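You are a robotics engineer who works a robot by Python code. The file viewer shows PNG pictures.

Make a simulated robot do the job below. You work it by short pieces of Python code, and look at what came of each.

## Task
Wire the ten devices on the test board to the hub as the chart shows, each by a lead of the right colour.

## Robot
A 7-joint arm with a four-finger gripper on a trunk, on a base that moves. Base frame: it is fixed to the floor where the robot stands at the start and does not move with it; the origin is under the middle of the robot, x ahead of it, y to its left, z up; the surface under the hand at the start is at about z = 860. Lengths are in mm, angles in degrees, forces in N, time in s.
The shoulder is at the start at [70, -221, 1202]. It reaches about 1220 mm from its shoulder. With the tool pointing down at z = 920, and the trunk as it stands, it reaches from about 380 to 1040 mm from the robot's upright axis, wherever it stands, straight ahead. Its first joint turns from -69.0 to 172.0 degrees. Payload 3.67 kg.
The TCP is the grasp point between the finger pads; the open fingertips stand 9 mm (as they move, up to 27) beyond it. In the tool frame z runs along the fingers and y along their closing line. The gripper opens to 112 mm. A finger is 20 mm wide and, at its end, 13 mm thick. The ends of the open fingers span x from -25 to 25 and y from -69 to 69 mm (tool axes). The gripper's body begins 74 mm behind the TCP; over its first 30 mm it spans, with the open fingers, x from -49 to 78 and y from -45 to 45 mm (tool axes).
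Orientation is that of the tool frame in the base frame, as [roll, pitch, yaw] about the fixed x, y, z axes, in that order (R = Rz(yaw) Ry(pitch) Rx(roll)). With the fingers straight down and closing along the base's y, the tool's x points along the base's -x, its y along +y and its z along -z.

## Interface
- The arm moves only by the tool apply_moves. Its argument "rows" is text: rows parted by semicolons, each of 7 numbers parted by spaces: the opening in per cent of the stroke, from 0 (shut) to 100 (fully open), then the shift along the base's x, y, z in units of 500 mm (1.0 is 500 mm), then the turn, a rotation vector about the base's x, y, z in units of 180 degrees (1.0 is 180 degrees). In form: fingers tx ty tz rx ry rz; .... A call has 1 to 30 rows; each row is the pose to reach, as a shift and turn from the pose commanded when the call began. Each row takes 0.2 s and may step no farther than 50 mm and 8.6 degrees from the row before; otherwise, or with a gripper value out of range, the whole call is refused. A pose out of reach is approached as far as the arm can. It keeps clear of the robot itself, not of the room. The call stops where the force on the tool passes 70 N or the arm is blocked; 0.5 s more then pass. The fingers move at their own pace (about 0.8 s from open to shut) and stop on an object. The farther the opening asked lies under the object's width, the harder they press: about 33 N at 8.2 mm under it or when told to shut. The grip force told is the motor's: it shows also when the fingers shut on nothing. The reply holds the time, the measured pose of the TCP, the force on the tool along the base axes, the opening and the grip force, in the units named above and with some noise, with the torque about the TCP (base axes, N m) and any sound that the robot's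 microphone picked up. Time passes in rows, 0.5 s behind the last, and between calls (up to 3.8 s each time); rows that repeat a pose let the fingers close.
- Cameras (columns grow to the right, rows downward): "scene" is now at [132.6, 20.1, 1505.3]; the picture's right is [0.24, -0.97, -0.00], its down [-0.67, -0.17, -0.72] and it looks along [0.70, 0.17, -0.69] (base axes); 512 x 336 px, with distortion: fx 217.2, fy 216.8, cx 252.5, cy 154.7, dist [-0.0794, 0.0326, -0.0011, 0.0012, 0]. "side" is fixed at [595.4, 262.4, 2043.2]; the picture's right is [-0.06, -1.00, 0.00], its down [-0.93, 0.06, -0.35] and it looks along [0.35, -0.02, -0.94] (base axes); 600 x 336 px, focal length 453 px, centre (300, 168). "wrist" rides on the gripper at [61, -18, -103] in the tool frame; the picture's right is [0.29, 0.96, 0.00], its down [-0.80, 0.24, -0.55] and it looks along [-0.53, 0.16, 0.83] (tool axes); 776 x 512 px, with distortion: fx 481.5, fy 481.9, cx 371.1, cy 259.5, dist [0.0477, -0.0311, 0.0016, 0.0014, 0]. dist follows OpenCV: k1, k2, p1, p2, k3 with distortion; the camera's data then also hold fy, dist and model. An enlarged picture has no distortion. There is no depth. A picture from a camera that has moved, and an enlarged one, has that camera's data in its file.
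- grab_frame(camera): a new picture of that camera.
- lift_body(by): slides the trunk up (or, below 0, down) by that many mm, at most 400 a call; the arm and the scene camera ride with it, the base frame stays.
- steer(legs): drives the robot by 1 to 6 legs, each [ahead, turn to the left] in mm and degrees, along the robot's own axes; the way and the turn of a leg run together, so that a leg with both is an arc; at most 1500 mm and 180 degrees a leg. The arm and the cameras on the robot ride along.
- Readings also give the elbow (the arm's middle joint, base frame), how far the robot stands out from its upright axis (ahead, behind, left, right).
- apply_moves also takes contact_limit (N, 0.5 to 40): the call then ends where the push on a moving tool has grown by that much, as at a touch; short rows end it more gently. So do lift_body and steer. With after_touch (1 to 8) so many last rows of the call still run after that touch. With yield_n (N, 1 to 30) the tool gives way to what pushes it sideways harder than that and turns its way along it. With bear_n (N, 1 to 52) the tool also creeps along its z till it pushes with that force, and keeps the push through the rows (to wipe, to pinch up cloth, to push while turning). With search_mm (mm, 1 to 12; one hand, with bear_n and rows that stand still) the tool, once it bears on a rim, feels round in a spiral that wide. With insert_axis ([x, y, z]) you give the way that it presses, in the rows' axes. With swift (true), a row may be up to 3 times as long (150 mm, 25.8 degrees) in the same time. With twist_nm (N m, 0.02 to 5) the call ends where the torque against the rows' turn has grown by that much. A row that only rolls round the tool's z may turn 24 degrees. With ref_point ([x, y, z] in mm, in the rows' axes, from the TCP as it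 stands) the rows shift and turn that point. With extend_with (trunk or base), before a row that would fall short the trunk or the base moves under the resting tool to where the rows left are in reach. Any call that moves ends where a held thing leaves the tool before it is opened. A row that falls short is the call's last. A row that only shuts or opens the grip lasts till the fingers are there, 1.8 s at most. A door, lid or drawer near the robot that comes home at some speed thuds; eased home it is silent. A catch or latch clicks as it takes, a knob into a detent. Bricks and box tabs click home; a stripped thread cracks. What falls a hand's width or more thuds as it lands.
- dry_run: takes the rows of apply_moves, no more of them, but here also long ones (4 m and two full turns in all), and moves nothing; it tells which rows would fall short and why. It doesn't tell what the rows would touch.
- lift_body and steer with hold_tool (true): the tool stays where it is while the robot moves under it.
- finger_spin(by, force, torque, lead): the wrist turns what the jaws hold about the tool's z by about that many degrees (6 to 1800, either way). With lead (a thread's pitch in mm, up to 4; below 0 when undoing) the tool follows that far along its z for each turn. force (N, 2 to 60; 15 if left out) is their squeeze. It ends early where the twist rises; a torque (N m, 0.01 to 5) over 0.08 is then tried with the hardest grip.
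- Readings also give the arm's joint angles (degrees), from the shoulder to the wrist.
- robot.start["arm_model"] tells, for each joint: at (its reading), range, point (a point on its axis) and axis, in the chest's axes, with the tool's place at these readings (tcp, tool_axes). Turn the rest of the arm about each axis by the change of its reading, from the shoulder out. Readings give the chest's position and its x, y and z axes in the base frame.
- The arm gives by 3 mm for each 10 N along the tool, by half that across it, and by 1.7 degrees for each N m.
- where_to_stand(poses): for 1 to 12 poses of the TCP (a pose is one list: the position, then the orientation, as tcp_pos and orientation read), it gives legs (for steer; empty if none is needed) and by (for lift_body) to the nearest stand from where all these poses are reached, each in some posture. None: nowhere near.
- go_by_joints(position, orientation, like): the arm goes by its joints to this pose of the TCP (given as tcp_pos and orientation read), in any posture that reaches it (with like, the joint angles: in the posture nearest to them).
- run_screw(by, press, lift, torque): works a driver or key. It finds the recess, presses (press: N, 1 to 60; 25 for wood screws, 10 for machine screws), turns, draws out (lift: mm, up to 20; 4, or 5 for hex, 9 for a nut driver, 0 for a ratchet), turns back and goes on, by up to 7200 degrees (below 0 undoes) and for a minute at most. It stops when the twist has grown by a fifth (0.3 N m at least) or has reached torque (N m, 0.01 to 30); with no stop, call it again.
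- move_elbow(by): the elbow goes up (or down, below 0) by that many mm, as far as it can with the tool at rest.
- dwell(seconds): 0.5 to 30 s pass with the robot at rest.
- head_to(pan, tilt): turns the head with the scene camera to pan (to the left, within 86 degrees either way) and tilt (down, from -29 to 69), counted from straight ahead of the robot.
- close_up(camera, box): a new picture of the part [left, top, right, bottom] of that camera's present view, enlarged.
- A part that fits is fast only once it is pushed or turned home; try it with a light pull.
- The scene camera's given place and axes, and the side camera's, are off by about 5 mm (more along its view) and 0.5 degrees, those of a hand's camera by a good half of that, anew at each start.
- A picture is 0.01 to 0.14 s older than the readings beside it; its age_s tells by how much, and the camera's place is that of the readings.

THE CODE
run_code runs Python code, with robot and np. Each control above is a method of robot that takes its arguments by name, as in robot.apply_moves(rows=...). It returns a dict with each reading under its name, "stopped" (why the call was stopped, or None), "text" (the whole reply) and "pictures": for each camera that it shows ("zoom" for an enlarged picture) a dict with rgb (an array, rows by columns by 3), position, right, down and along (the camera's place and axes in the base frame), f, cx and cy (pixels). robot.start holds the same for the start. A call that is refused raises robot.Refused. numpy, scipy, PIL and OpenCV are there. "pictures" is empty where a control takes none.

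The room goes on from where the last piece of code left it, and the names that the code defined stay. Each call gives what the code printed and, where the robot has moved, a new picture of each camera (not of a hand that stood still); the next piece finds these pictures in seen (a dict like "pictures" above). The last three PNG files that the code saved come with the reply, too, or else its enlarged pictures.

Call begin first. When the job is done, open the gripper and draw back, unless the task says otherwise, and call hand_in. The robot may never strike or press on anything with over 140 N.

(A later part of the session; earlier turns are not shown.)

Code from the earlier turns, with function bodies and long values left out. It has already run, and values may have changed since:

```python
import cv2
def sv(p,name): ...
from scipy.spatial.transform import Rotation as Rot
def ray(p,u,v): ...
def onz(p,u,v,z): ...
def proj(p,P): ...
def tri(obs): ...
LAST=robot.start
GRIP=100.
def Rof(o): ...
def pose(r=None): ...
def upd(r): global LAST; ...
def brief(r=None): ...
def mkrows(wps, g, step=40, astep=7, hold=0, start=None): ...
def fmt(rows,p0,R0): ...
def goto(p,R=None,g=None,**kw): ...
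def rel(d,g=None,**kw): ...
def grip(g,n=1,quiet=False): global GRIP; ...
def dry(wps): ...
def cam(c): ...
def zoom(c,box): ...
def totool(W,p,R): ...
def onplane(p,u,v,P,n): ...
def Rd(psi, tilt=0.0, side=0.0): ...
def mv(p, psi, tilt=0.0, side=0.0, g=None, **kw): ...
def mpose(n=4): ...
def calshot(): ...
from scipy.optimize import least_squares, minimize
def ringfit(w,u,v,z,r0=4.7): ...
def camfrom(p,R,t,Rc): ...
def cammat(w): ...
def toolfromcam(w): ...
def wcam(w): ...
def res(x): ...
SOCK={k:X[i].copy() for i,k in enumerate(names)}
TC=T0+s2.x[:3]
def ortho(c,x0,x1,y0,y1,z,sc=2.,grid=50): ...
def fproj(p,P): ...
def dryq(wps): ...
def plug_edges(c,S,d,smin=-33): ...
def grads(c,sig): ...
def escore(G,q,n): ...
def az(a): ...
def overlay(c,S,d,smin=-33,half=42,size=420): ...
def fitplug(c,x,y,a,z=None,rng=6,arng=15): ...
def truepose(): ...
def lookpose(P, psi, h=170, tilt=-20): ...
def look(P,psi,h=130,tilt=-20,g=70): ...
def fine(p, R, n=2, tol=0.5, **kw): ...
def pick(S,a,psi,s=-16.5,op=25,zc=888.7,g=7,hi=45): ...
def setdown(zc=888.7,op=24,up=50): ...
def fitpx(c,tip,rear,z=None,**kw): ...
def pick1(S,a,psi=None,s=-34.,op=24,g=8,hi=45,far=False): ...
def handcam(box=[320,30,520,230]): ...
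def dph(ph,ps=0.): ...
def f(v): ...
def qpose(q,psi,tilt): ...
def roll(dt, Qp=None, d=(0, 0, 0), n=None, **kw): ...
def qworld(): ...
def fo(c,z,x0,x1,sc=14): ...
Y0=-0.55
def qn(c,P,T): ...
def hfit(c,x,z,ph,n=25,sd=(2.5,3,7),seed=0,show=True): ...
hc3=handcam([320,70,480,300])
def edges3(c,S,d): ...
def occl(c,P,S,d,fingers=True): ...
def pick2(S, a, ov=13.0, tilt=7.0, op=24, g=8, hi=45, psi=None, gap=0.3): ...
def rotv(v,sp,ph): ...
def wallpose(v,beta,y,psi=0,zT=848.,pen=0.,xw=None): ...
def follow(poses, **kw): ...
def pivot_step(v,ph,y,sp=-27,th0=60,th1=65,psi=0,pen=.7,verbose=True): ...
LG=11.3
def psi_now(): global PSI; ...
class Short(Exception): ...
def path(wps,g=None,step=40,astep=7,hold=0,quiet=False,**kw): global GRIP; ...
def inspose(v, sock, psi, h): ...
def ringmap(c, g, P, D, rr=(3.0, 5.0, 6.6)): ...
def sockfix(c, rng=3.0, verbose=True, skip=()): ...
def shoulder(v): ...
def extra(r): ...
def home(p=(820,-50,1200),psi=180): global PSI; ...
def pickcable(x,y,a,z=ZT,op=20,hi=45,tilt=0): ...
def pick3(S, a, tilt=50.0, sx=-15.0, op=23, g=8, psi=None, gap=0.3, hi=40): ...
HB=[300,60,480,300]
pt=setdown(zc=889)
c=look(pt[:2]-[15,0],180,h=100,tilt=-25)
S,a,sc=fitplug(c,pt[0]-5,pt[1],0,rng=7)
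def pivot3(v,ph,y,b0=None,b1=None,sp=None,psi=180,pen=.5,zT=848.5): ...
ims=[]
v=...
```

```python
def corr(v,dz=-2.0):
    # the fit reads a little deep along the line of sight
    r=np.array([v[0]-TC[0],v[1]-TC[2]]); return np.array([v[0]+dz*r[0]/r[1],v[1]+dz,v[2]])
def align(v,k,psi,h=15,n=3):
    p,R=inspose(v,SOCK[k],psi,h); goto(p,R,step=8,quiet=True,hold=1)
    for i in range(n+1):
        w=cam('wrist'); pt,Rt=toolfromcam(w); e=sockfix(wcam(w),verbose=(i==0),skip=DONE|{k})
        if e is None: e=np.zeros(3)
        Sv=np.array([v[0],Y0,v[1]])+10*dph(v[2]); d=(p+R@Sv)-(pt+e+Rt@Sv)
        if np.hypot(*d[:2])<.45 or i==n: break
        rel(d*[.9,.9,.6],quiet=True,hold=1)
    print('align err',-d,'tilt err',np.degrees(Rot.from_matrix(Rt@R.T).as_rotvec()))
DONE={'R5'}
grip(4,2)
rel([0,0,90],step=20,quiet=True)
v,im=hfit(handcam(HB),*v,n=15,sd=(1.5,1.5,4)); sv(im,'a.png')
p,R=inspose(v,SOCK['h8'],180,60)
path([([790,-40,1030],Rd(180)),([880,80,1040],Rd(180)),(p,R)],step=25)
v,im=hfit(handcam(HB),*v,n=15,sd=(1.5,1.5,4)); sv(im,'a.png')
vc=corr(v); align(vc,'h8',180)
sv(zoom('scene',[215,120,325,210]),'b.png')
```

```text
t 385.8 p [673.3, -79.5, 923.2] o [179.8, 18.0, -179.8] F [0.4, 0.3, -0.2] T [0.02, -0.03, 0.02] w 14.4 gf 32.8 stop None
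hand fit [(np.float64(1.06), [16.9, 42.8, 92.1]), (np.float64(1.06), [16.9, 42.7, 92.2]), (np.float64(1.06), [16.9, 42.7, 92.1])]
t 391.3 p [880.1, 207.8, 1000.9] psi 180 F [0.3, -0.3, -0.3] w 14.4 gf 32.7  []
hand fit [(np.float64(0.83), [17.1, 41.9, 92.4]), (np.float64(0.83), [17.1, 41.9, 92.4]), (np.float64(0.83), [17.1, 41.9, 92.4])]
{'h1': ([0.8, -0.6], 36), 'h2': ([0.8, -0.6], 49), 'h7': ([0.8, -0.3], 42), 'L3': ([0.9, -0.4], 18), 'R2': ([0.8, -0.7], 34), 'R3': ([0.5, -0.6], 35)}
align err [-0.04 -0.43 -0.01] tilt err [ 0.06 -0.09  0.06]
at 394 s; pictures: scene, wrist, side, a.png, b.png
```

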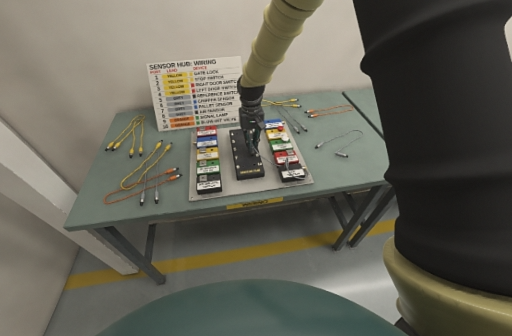

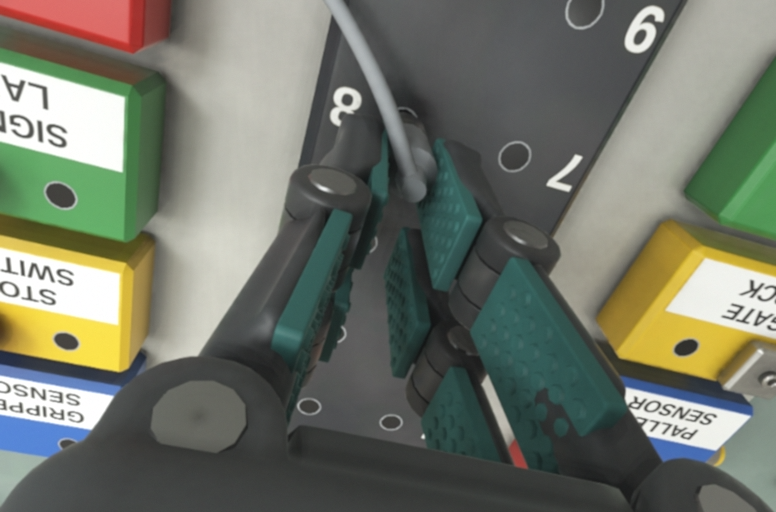

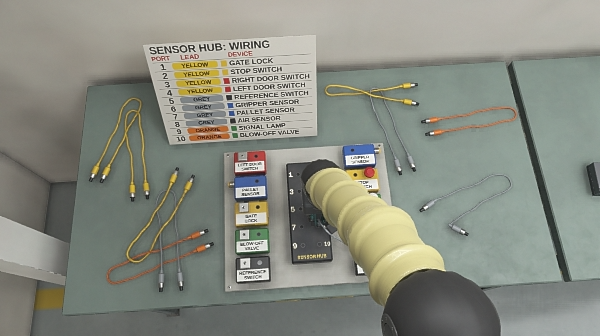

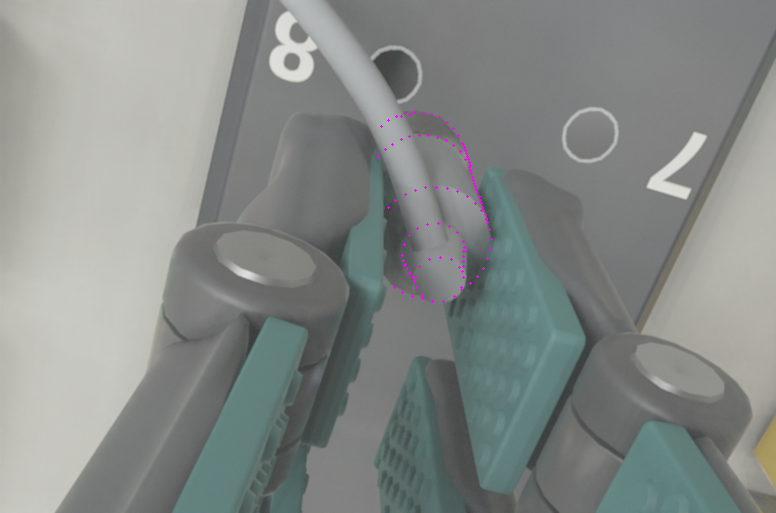

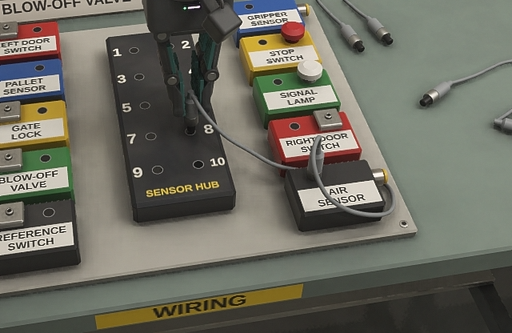

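```python
def heard(r): return [l for l in r['text'].split('\n') if l.startswith('heard')]
def insert(v,k,fmax=26):
    h=lambda: (shoulder(v)-SOCK[k])
    r=rel([0,0,-(h()[2]-2)],step=1.3,contact_limit=5,quiet=True); d=h(); print('first stop',d,r['force'],heard(r))
    snap=bool(heard(r))
    if d[2]>7.5: print('on the rim or on something'); return False
    log=[]
    for i in range(18):
        r=rel([0,0,-1.2],hold=1,quiet=True); log.append((r['force'][2],heard(r))); snap|=any('snap' in s for s in heard(r))
        if r['force'][2]>fmax or (snap and r['force'][2]>16): break
    print('push',[(f,*s) if s else f for f,s in log],r['force'],h())
    if not snap: return False
    f=r['force'][2]; r=rel([0,0,f*.28],step=1.5,hold=1,quiet=True); log=[r['force'][2]]
    for i in range(8):
        if r['force'][2]<-2.5: break
        r=rel([0,0,1.],hold=1,quiet=True); log.append(r['force'][2])
        if heard(r): print(heard(r))
    print('pull',log,h()); ok=r['force'][2]<-2.5
    rel([0,0,-1],hold=1,quiet=True)
    if ok: DONE.add(k)
    return ok
def release(op=21,up=75):
    grip(op,2,True); p0,R0=pose(); r=rel([0,0,35],step=7,quiet=True,contact_limit=6)
    if not r['stopped']: rel([0,0,up-35],step=10,quiet=True,contact_limit=6)
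if insert(vc,'h8'): release()
sv(zoom('scene',[215,120,325,210]),'b.png')
```

```text
t 395.9 p [881.3, 206.3, 946.3] psi 180 F [-0.9, 1.1, 0.7] w 14.4 gf 32.8 stopped in row 8: the force on the tool changed by as much as was aske []
first stop [-0.7  -0.03  7.33] [-0.9, 1.1, 0.7] []
push [2.4, 5.2, 6.8, 8.0, 9.8, 11.4, 8.3, (8.0, 'heard: snap'), 8.8, 12.5, 13.7, 15.3, 20.4] [-0.1, 3.6, 20.4] [-0.42 -0.39  1.8 ]
pull [5.6, 4.4, 2.4, -0.7, -6.3] [-0.26 -0.27  1.57]
at 411 s; pictures: scene, wrist, side, b.png
```

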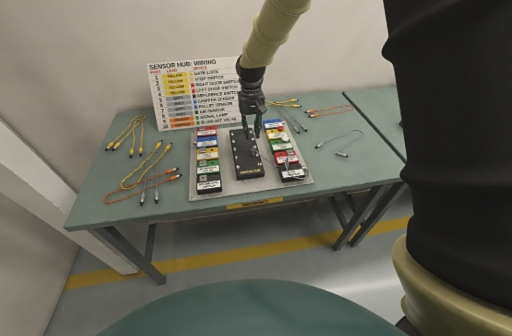

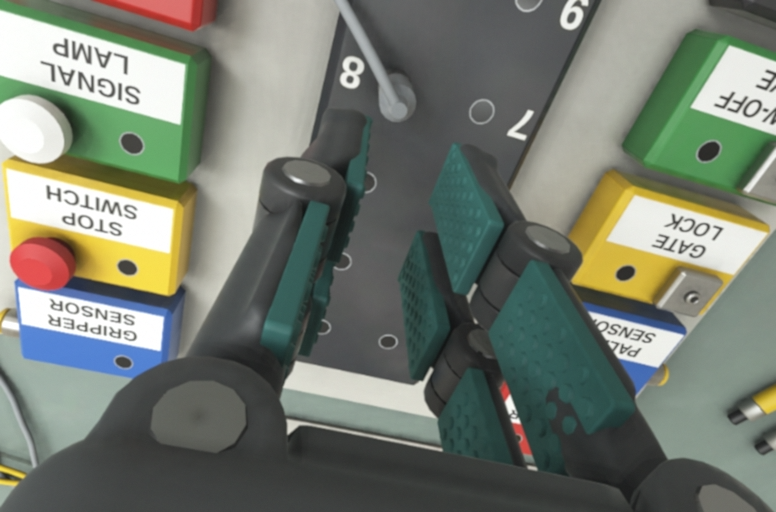

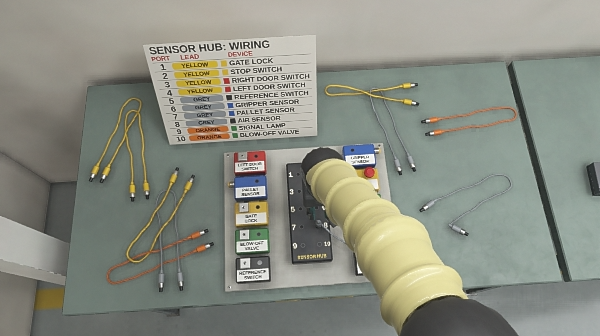

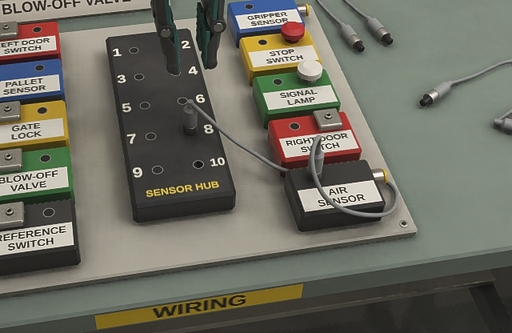

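```python
def find(x,y,a,psi=None,rng=8,arng=15,h=100):
    psi=(a+180)%360 if psi is None else psi
    c=look(np.array([x,y])-12*az(a)[:2],psi,h=h,tilt=-25); S,a,sc=fitplug(c,x,y,a,rng=rng,arng=arng); print('plug',S,round(a,1),round(sc,2))
    return c,S,a
def rise(z=1060):
    p,R=pose()
    if p[2]<z: rel([0,0,z-p[2]],step=25,quiet=True)
rise()
c,S,a=find(894,-86,119,psi=250); i0=overlay(c,S,az(a),size=513); sv(i0,'a.png')
R=Rd(a+180,50); dry([(S+[0,0,100],Rd(280,20)),(S+[0,0,30],R)])
```

```text
plug [898.74 -79.75 867.2 ] 121.4 1.57
every row is in reach
at 416 s; pictures: scene, wrist, side, a.png
```

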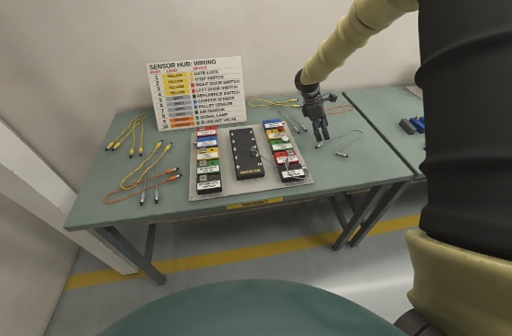

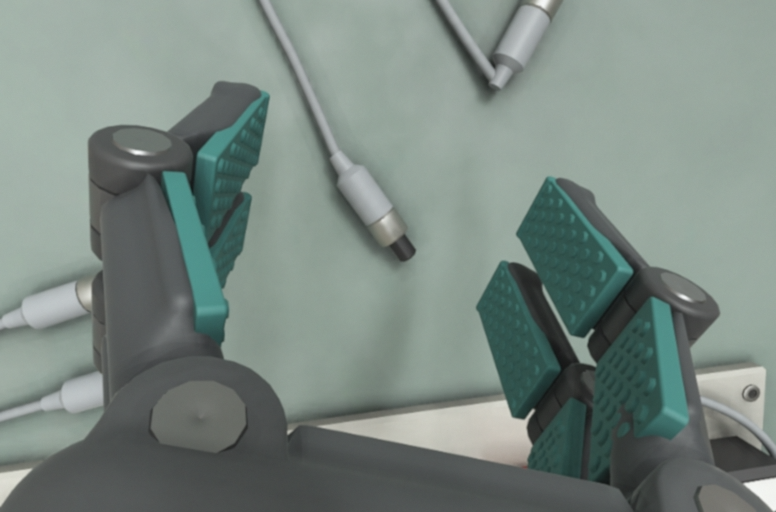

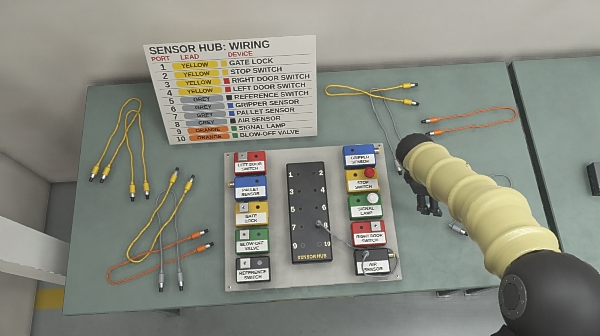

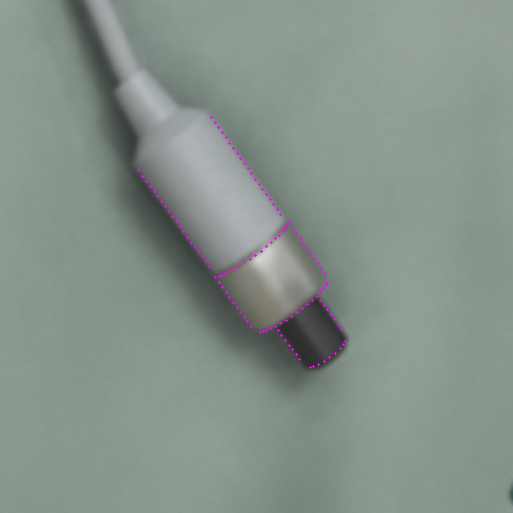

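```python
def get(S,a,**kw):
    v=pick3(S,a,**kw)
    if v is None: raise RuntimeError('not down')
    rel([0,0,45],step=15,quiet=True)
    v2,im=hfit(handcam(HB),*v,n=15,sd=(1.5,1.5,4)); print('expected',v,'fit',v2)
    return v2,im
def upright(v,y,target=92,**kw):
    ims=[]
    for ph in ((v[2]+target)/2,target,target):
        if v[2]<target+5: break
        v,im=pivot3(v,ph,y,**kw); ims.append(im[:,250:650])
        if not(2<v[0]<23 and 34<v[1]<50): print('ODD POSE'); break
    grip(4,2,True); rel([0,0,70],step=20,quiet=True)
    v,im=hfit(handcam(HB),*v,n=15,sd=(1.5,1.5,4)); ims.append(im[:,250:650])
    return v,np.hstack(ims)
v,i1=get(S,a)
mv([800,-130,950],240,25,step=25,quiet=True)
v,i2=upright(v,-130)
sv(np.hstack([i1[:,250:650],i2]),'a.png')
```

```text
at grip [-2.56 -0.59  0.8 ] True shoulder in hand [ 7.48 -3.09 38.33]
t 424.8 p [912.5, -102.8, 896.7] o [179.8, 50.3, -58.8] F [0.5, -0.3, 0.4] T [0.02, 0.07, 0.0] w 14.7 gf 19.5 stop None
hand fit [(np.float64(1.35), [5.6, 38.7, 129.4]), (np.float64(1.35), [5.6, 38.7, 129.4]), (np.float64(1.35), [5.5, 38.7, 129.4])]
expected [  7.48  38.33 130.  ] fit [  5.56  38.69 129.37]
F [0.1, 0.3, 0.3] T [0.0, 0.01, 0.02] 14.7 4.7
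hand fit [(np.float64(1.09), [19.2, 38.6, 104.5]), (np.float64(1.03), [17.7, 45.0, 104.3]), (np.float64(1.03), [12.1, 42.6, 109.7])]
wanted [ 10.36  41.47 110.69] got [ 19.18  38.55 104.47]
F [-1.9, 0.3, 0.1] T [-0.02, 0.12, 0.02] 14.7 5.3
hand fit [(np.float64(0.84), [25.1, 44.6, 76.7]), (np.float64(0.71), [24.1, 42.3, 83.4]), (np.float64(0.71), [24.1, 42.3, 83.5])]
wanted [22.08 38.97 92.  ] got [25.07 44.63 76.72]
ODD POSE
hand fit [(np.float64(1.01), [24.5, 43.1, 77.2]), (np.float64(1.01), [24.5, 43.1, 77.1]), (np.float64(1.01), [24.5, 43.2, 77.1])]
at 447 s; pictures: scene, wrist, side, a.png
```

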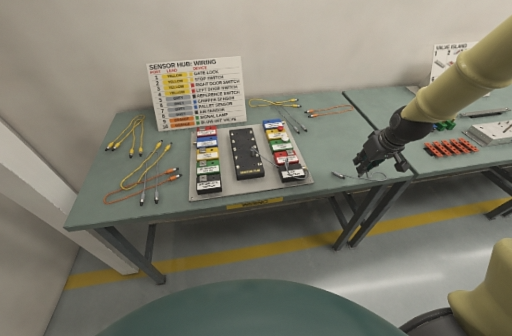

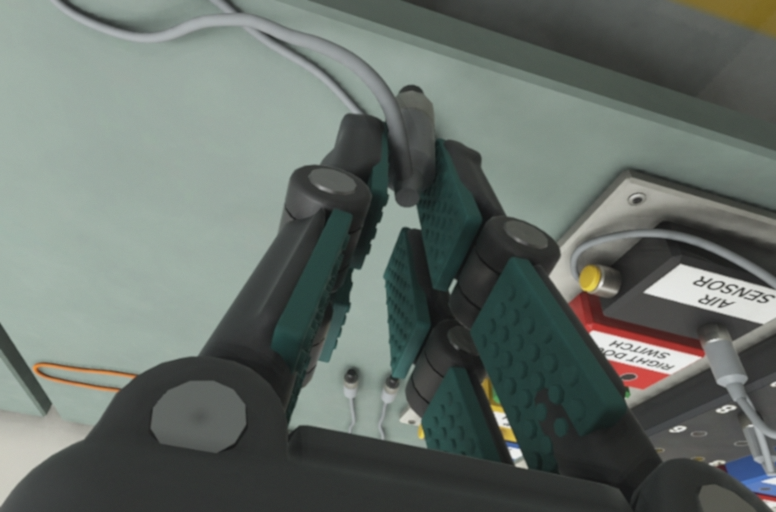

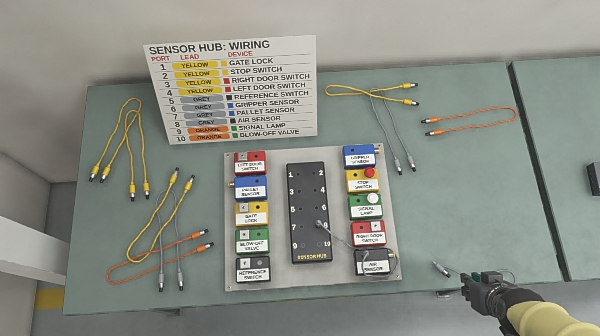

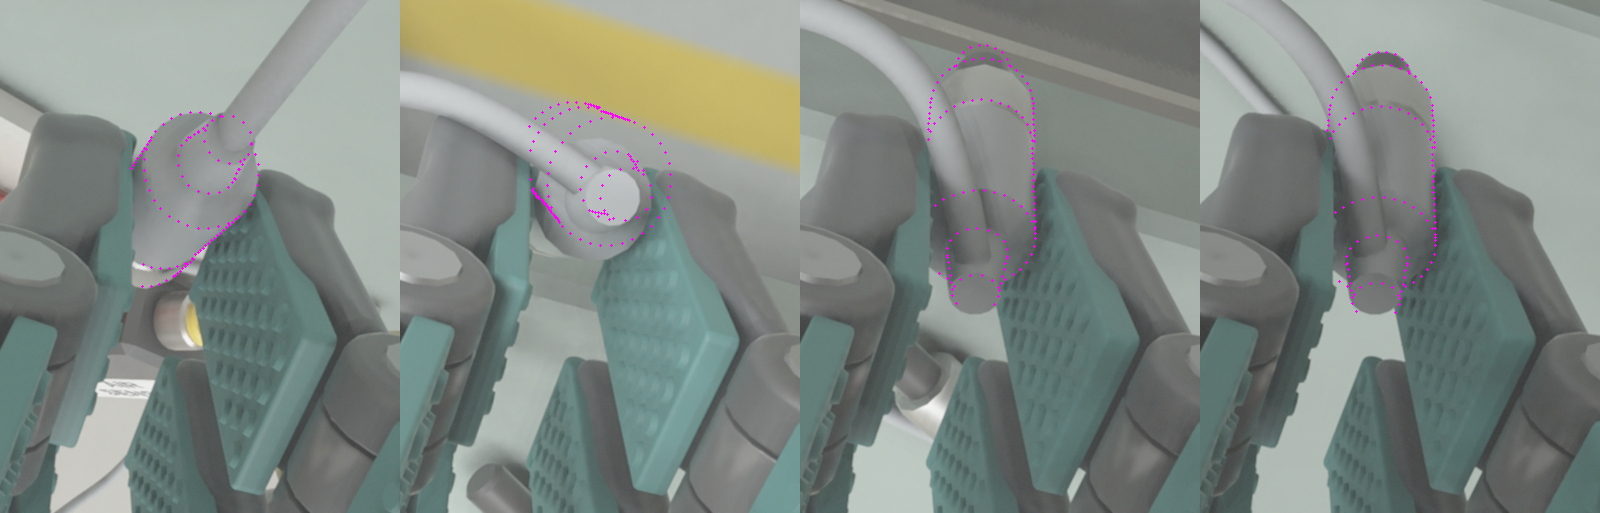

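```python
PROF=np.array([(10.,3.5),(9.2,4.3),(0.,4.3),(0.,6.5),(-1,7.4),(-11.6,7.4),(-12.2,7.1),(-33.,7.1),(-35.8,3.8),(-44.,2.9)])
def edges3(c,S,d):
    o=np.array(c['position']); v=o-S; vp=v-d*(v@d); D=np.linalg.norm(vp); e1=vp/D; e2=np.cross(d,e1); P=[];T=[]
    k=np.clip(D/np.linalg.norm(v)*1.6,.3,1)
    for s0,s1,r in ((.5,9,4.3),(-11.3,-1.2,7.35),(-32.5,-13,7.05),(-43,-36.5,3.2)):
        ca=min(r/D,.99); sa=np.sqrt(1-ca*ca)
        for sg in (1,-1):
            for s in np.linspace(s0,s1,int((s1-s0)/2.)+1):
                rr=r if s>-34 else np.interp(s,[-44,-35.8],[2.9,3.8]); P.append(S+s*d+rr*(ca*e1+sg*sa*e2)); T.append(d)
    for s,r in ((9.2,4.3),(-.9,7.3),(-12.,7.15),(-33,7.0),(-35.8,3.8),(-44,2.9)):
        for a in np.linspace(-np.pi,np.pi,int(r*5)+4,endpoint=False):
            if abs(a)>1.7 and s>-30: continue
            P.append(S+s*d+r*(np.cos(a)*e1+np.sin(a)*e2)); T.append(-np.sin(a)*e1+np.cos(a)*e2)
    return np.array(P),np.array(T)
def escore2(G,q,n,a0=.8):
    m=q.astype(np.float32)[None]
    gx=cv2.remap(G[0],m[...,0],m[...,1],cv2.INTER_LINEAR)[0]; gy=cv2.remap(G[1],m[...,0],m[...,1],cv2.INTER_LINEAR)[0]
    a=np.linalg.norm(gx*n[:,:1]+gy*n[:,1:],axis=1); b=np.linalg.norm(-gx*n[:,1:]+gy*n[:,:1],axis=1)
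    return np.mean(a/(a+a0+2*b))
HIST=[]
def hfit(c,x,z,ph,n=25,sd=(1.5,1.5,7),seed=0):
    # sd: sideways and lengthways spread of the grip point, and of the angle
    rs=np.random.RandomState(seed); ppm=c['f']/140
    I=dict(c); I['rgb']=(np.sqrt(c['rgb']/255.)*255); Gs=[grads(I,ppm*.55),grads(I,ppm*.22)]
    sp=-(z-25.5)/np.sin(np.radians(ph)) if ph>50 else -22; piv=np.array([x,Y0,z])+sp*dph(ph); d0=dph(ph); n0=dph(ph+90); sd=np.array(sd,float)
    def tov(u):
        S=piv+u[0]*n0+u[1]*d0-sp*dph(ph+u[2]); return np.array([S[0],S[2],ph+u[2]])
    def sc(u,G,m):
        v=tov(u); P,T=edges3(c,np.array([v[0],Y0,v[1]]),dph(v[2])); return -escore2(G,*qn(c,P[m],T[m]))+.004*np.sum((u/sd)**2)
    def mask(u):
        v=tov(u); S=np.array([v[0],Y0,v[1]]);d=dph(v[2]); return ~occl(c,edges3(c,S,d)[0],S,d)
    m=mask(np.zeros(3)); cs=[np.zeros(3)]+[rs.randn(3)*sd*1.2 for i in range(n*16)]; cs.sort(key=lambda u:sc(u,Gs[0],m)); out=[]
    for u in cs[:6]:
        for G,k in zip(Gs,(1,.4)):
            m=mask(u); s=minimize(sc,u,args=(G,m),method='Nelder-Mead',options=dict(initial_simplex=[u,u+[.7*k,0,0],u+[0,1.5*k,0],u+[0,0,3*k]],xatol=.06,fatol=1e-3)); u=s.x
        out.append((s.fun,u))
    out.sort(key=lambda t:t[0]); u=out[0][1]; v=tov(u); print('hand fit',[(round(float(-f),2),np.round(tov(w),1).tolist()) for f,w in out[:3]])
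    S=np.array([v[0],Y0,v[1]]);d=dph(v[2]); P,T=edges3(c,S,d); im=(I['rgb']).astype(np.uint8).copy(); HIST.append((c,(x,z,ph),v))
    for a,b in fproj(c,P[mask(u)]): cv2.circle(im,(int(round(a)),int(round(b))),1,(255,0,255),-1)
    return v,im
v,im=hfit(handcam(HB),*v,n=15,sd=(1.5,1.5,4))
v_,im2=hfit(hc3,15.6,37.3,55.6,n=15,sd=(1.5,1.5,4))
mv([760,-110,1030],210,13,step=25,quiet=True)
p,R=inspose(v,SOCK['h6'],270,70)
path([([900,0,1060],Rd(250,13)),([915,150,1040],R),(p,R)],step=25)
v,im3=hfit(handcam(HB),*v,n=15,sd=(1,1,3)); sv(np.hstack([im[:,250:650],im2[:,200:600],im3[:,250:650]]),'a.png')
align(v,'h6',270)
sv(zoom('scene',[225,105,365,210]),'b.png')
```

```text
hand fit [(0.47, [24.1, 44.6, 78.4]), (0.47, [24.1, 44.6, 78.4]), (0.47, [24.1, 44.6, 78.5])]
hand fit [(0.61, [15.4, 37.7, 56.3]), (0.61, [15.4, 37.7, 56.3]), (0.61, [15.4, 37.7, 56.3])]
t 452.7 p [910.3, 221.6, 1020.3] psi 270 F [0.4, -0.3, 0.4] w 14.3 gf 32.5  ['heard: thud']
hand fit [(0.52, [24.3, 44.2, 78.9]), (0.52, [24.3, 44.1, 78.9]), (0.52, [24.3, 44.2, 78.9])]
{'h1': ([0.9, 0.0], 58), 'h3': ([0.8, -0.1], 48), 'h4': ([0.8, -0.3], 57), 'h9': ([0.6, -0.1], 53), 'h10': ([0.6, -0.3], 54), 'L2': ([0.8, 0.0], 20)}
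align err [-0.23 -0.21 -1.09] tilt err [-0.34 -0.16  0.04]
at 461 s; pictures: scene, wrist, side, a.png, b.png
```

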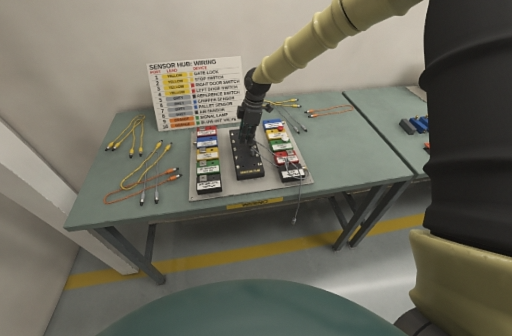

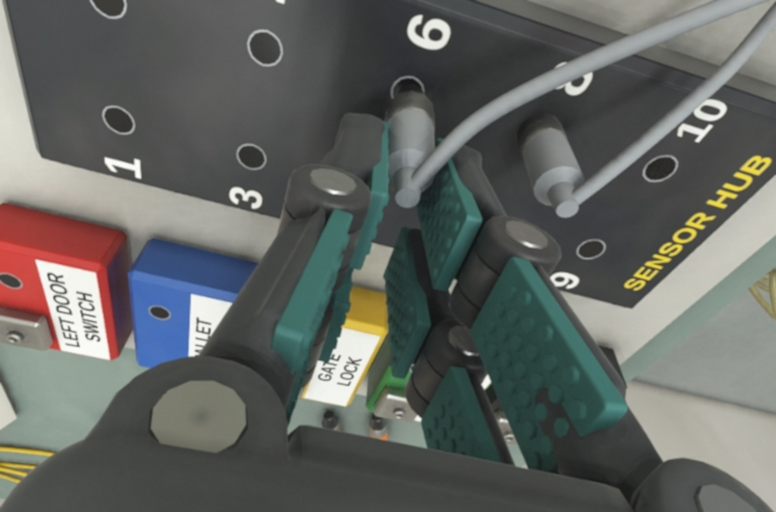

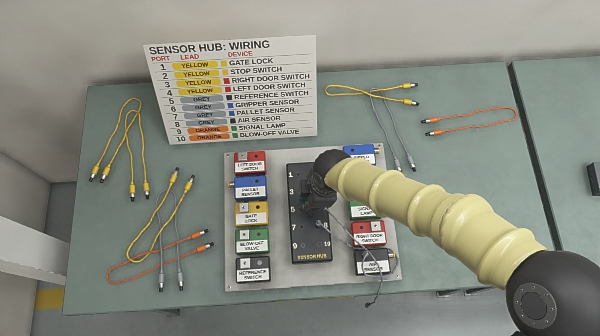

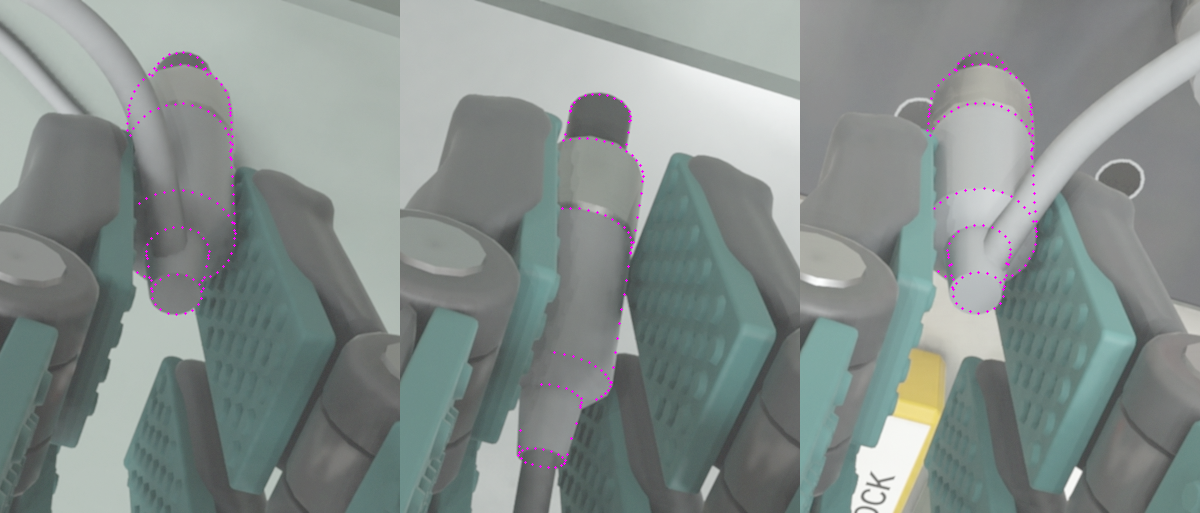

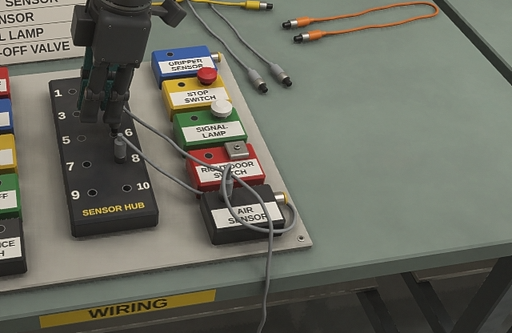

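```python
def insert(v,k,fmax=26):
    h=lambda: (shoulder(v)-SOCK[k])
    r=rel([0,0,-(h()[2]-1)],step=1.3,contact_limit=5,quiet=True); d=h(); print('first stop',d,r['force'],heard(r))
    snap=any('snap' in s for s in heard(r))
    if d[2]>7.6: print('on the rim or on something'); return False
    return push(v,k,fmax,snap)
def push(v,k,fmax=26,snap=False):
    h=lambda: (shoulder(v)-SOCK[k]); log=[]
    for i in range(18):
        r=rel([0,0,-1.2],hold=1,quiet=True); log.append((r['force'][2],heard(r))); snap|=any('snap' in s for s in heard(r))
        if r['force'][2]>fmax or (snap and r['force'][2]>16): break
    print('push',[(f,*s) if s else f for f,s in log],r['force'],h())
    f=r['force'][2]; r=rel([0,0,f*.28],step=1.5,hold=1,quiet=True); log=[r['force'][2]]
    if not snap: return False
    for i in range(8):
        if r['force'][2]<-2.: break
        r=rel([0,0,.8],hold=1,quiet=True); log.append(r['force'][2])
        if heard(r): print(heard(r))
    print('pull',log,h()); ok=r['force'][2]<-2.
    rel([0,0,-1],hold=1,quiet=True)
    if ok: DONE.add(k)
    return ok
if insert(v,'h6'): release()
rise(1080)
c=look([740,60,880],180,h=150,tilt=-5,g=100)
sv(zoom('scene',[255,140,345,240]),'b.png')
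```

```text
t 464.6 p [909.6, 222.0, 958.2] psi 270 F [0.0, 1.3, 1.6] w 14.3 gf 32.8 stopped in row 8: the force on the tool changed by as much as was aske []
first stop [-0.88 -0.35  8.87] [0.0, 1.3, 1.6] []
on the rim or on something
at 470 s; pictures: scene, wrist, side, b.png
```

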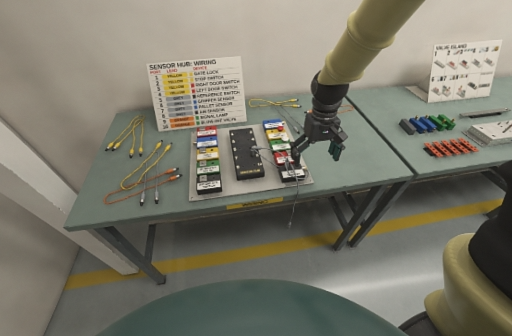

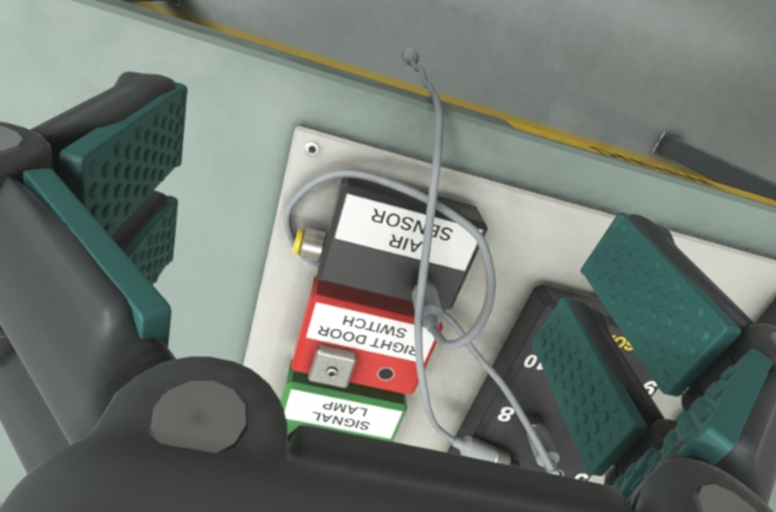

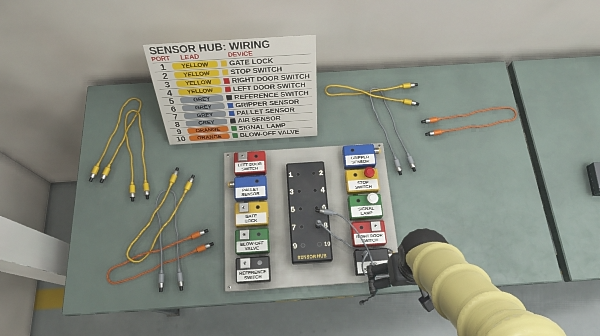

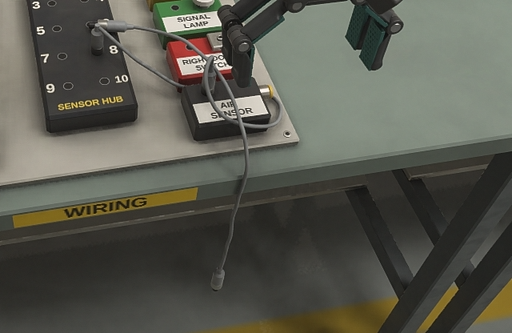

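```python
def holding(): return LAST['gripper_force']>2.5
def look(P,psi,h=130,tilt=-20,g=70):
    if holding(): raise RuntimeError('still holding something')
    P=np.array([P[0],P[1],P[2] if len(P)>2 else 867.]); p,R=lookpose(P,psi,h,tilt); mv(p,psi,tilt,g=g,quiet=True); upd(robot.dwell(seconds=.5)); return wcam(cam('wrist'))
c=look([890,170,901],180,h=130,tilt=-25,g=100)
sv(ortho(c,780,980,60,280,908,5,20),'a.png')
sv(zoom('scene',[235,125,315,195]),'b.png')
```

```text
at 472 s; pictures: scene, wrist, side, a.png, b.png
```

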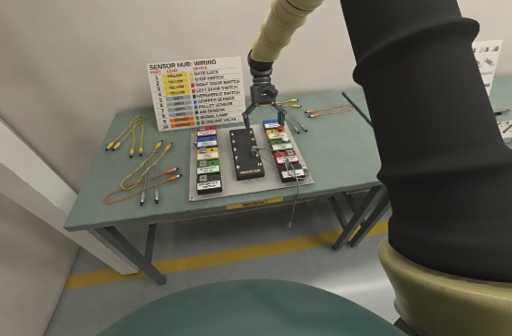

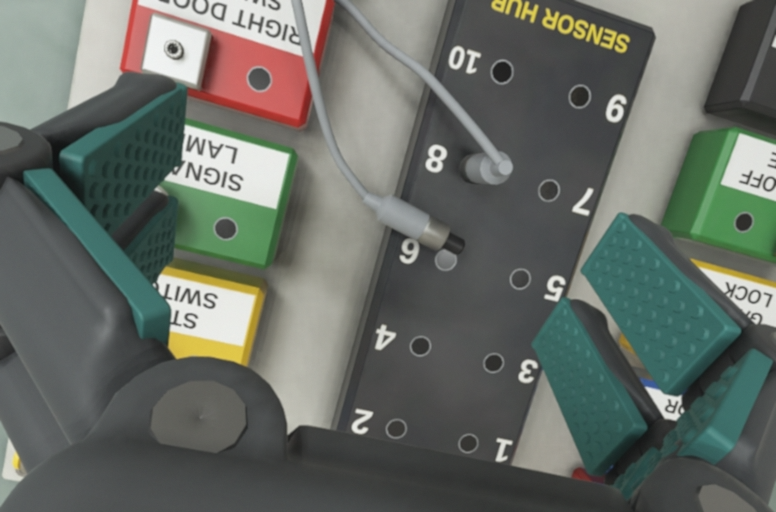

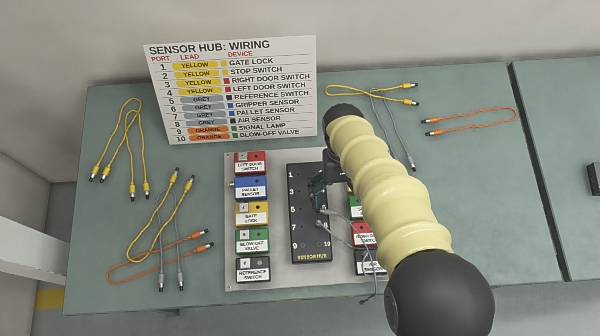

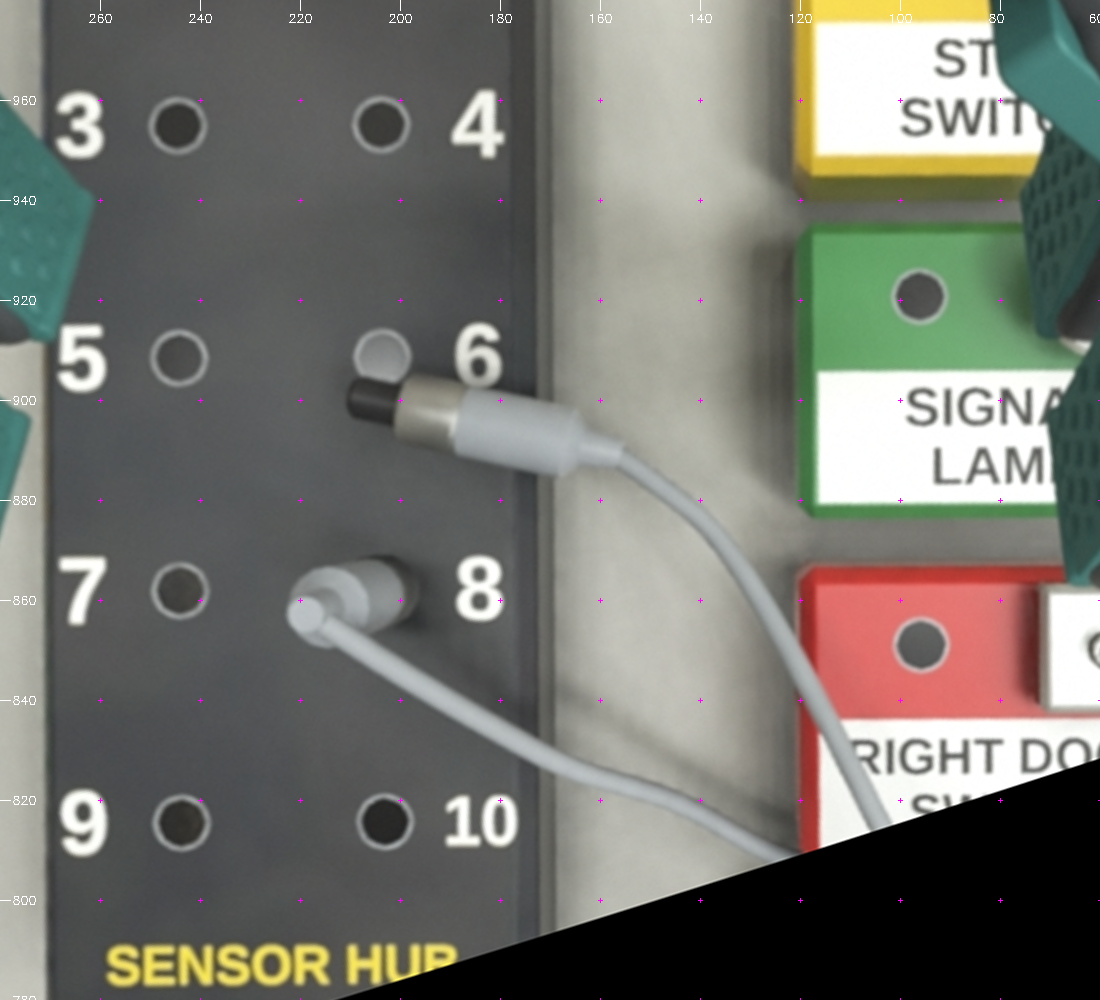

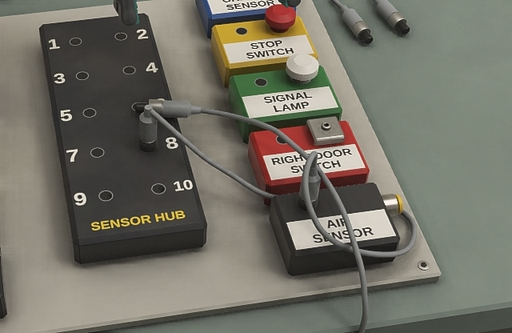

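```python
S,a,sc=fitplug(c,899,201,80,z=908.4,rng=4); print(S,a,sc); sv(overlay(c,S,az(a)),'a.png')
ok=pick(S,a,a+180,s=-15,op=22,zc=930,g=6,hi=70); print(ok)
if ok:
    rel([0,0,80],step=15,quiet=True)
    p,R=pose()
    dry([([840,150,1090],Rd(230)),([700,70,1170],Rd(200)),([660,0,1250],Rd(180,10)),([650,-100,1480],Rd(180,30)),([1000,-220,1480],Rd(180,30))])
    path([([840,150,1090],Rd(230)),([700,70,1170],Rd(200)),([660,20,1250],Rd(180,10))],step=15)
```

```text
[898.48 198.85 908.4 ] 77.9877041672708 1.5917976152908175
t 480.6 p [894.9, 184.9, 931.4] o [-179.9, -0.2, -102.2] F [0.7, 0.6, 0.7] T [0.03, -0.02, 0.0] w 14.7 gf 25.6 stop None
True
every row is in reach
t 488.2 p [658.1, 18.8, 1247.3] psi 180 F [0.0, 0.5, -0.6] w 14.7 gf 26.3  []
at 488 s; pictures: scene, wrist, side, a.png
```

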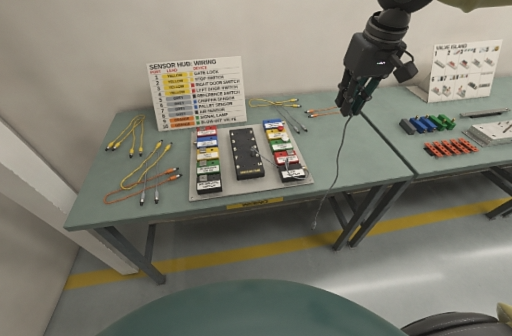

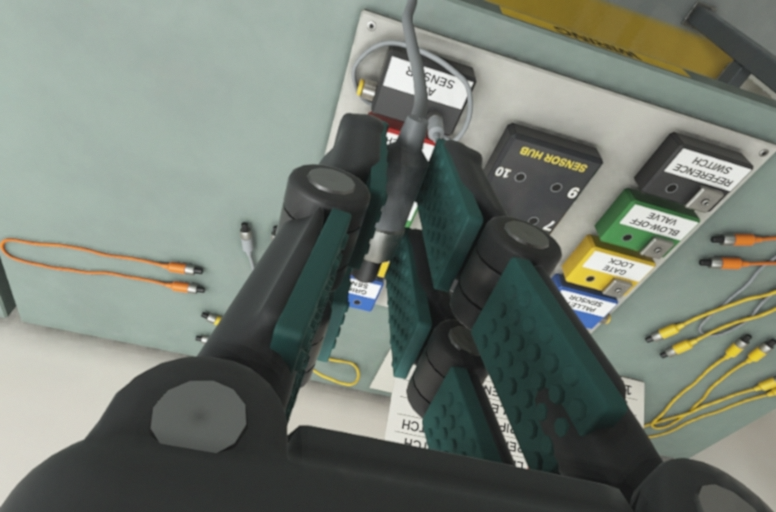

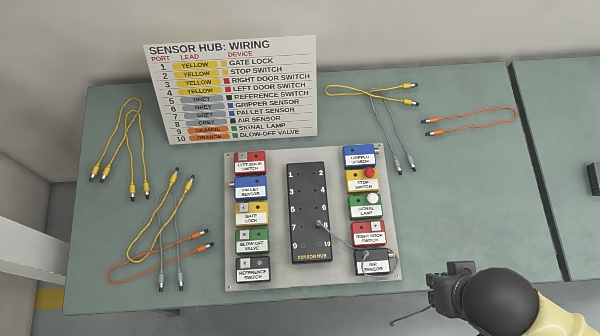

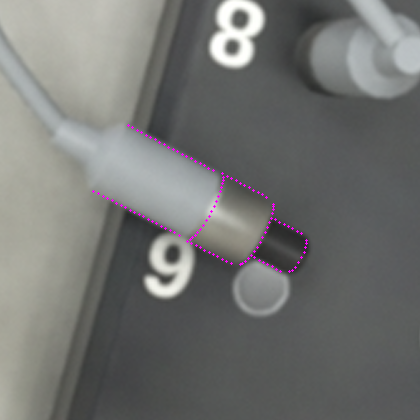

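```python
X,e=tri([(seen['scene'],314,229),(seen['side'],390,323)]); print(X,e)
Ld=pose()[0][2]-X[2]; zt=860+Ld+50; print(Ld,zt)
path([([650,-80,zt-60],Rd(180,20)),([680,-160,zt],Rd(180,25))],step=18)
path([([1030,-290,zt],Rd(190,25))],step=14,hold=4)
sv(zoom('side',[400,90,600,300]),'a.png')
```

```text
[622.32   6.56 695.34] [0.26, 0.26]
551.9599173110583 1461.9599173110582
t 496.2 p [685.1, -156.7, 1464.2] psi 180 F [-0.3, 0.3, -1.4] w 14.7 gf 25.7  []
t 503.0 p [1025.7, -291.8, 1463.2] psi 190 F [-1.0, -0.1, -0.2] w 14.7 gf 25.8  []
at 503 s; pictures: scene, wrist, side, a.png
```

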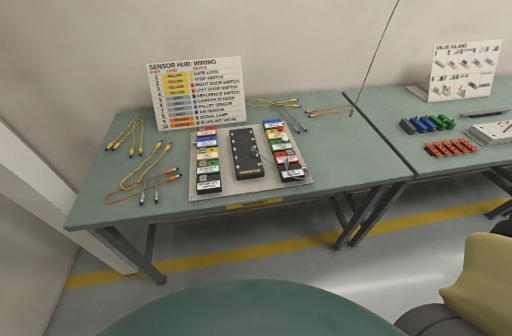

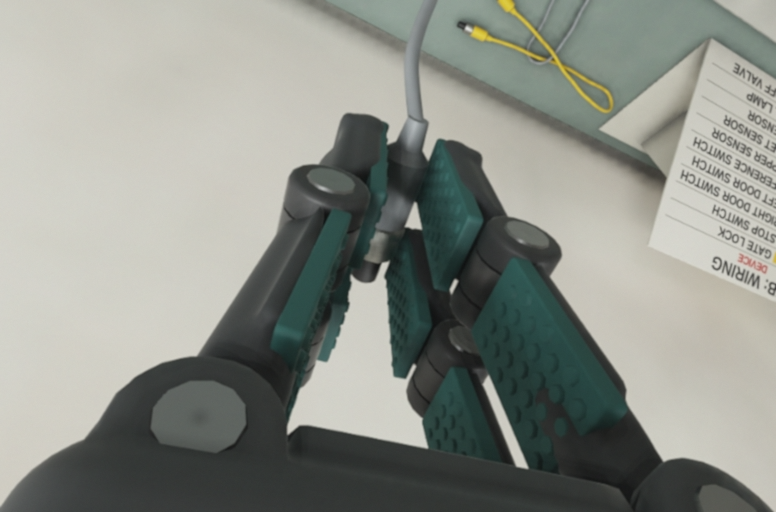

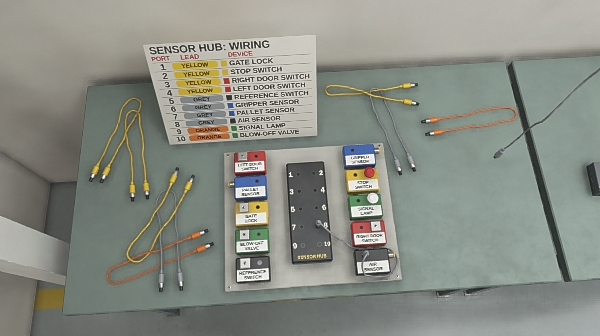

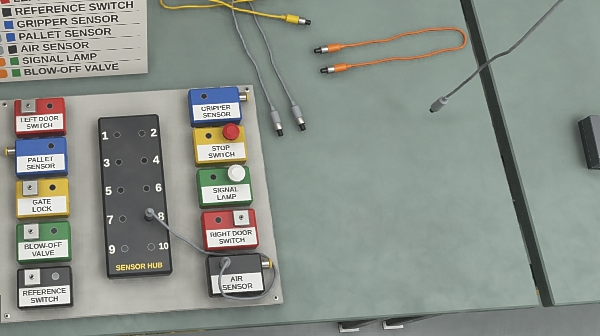

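```python
path([([1010,-290,1400],Rd(195,22)),([870,-290,1230],Rd(215,12)),([770,-220,1020],Rd(245)),([790,-80,930],Rd(255))],step=20)
pt=setdown(zc=888.7)
rise(1000)
c=look([880,-200],200,h=260,tilt=-28,g=100)
sv(ortho(c,690,1120,-400,50,864,2.2),'a.png')
```

```text
t 514.2 p [792.8, -78.9, 928.0] psi 255 F [0.8, -0.4, 0.4] w 14.7 gf 25.7  []
t 517.7 p [790.9, -80.2, 891.3] psi 255 F [-0.1, -0.7, 1.1] w 14.7 gf 26.5 stopped in row 15: the force on the tool changed by as much as was ask []
at 524 s; pictures: scene, wrist, side, a.png
```

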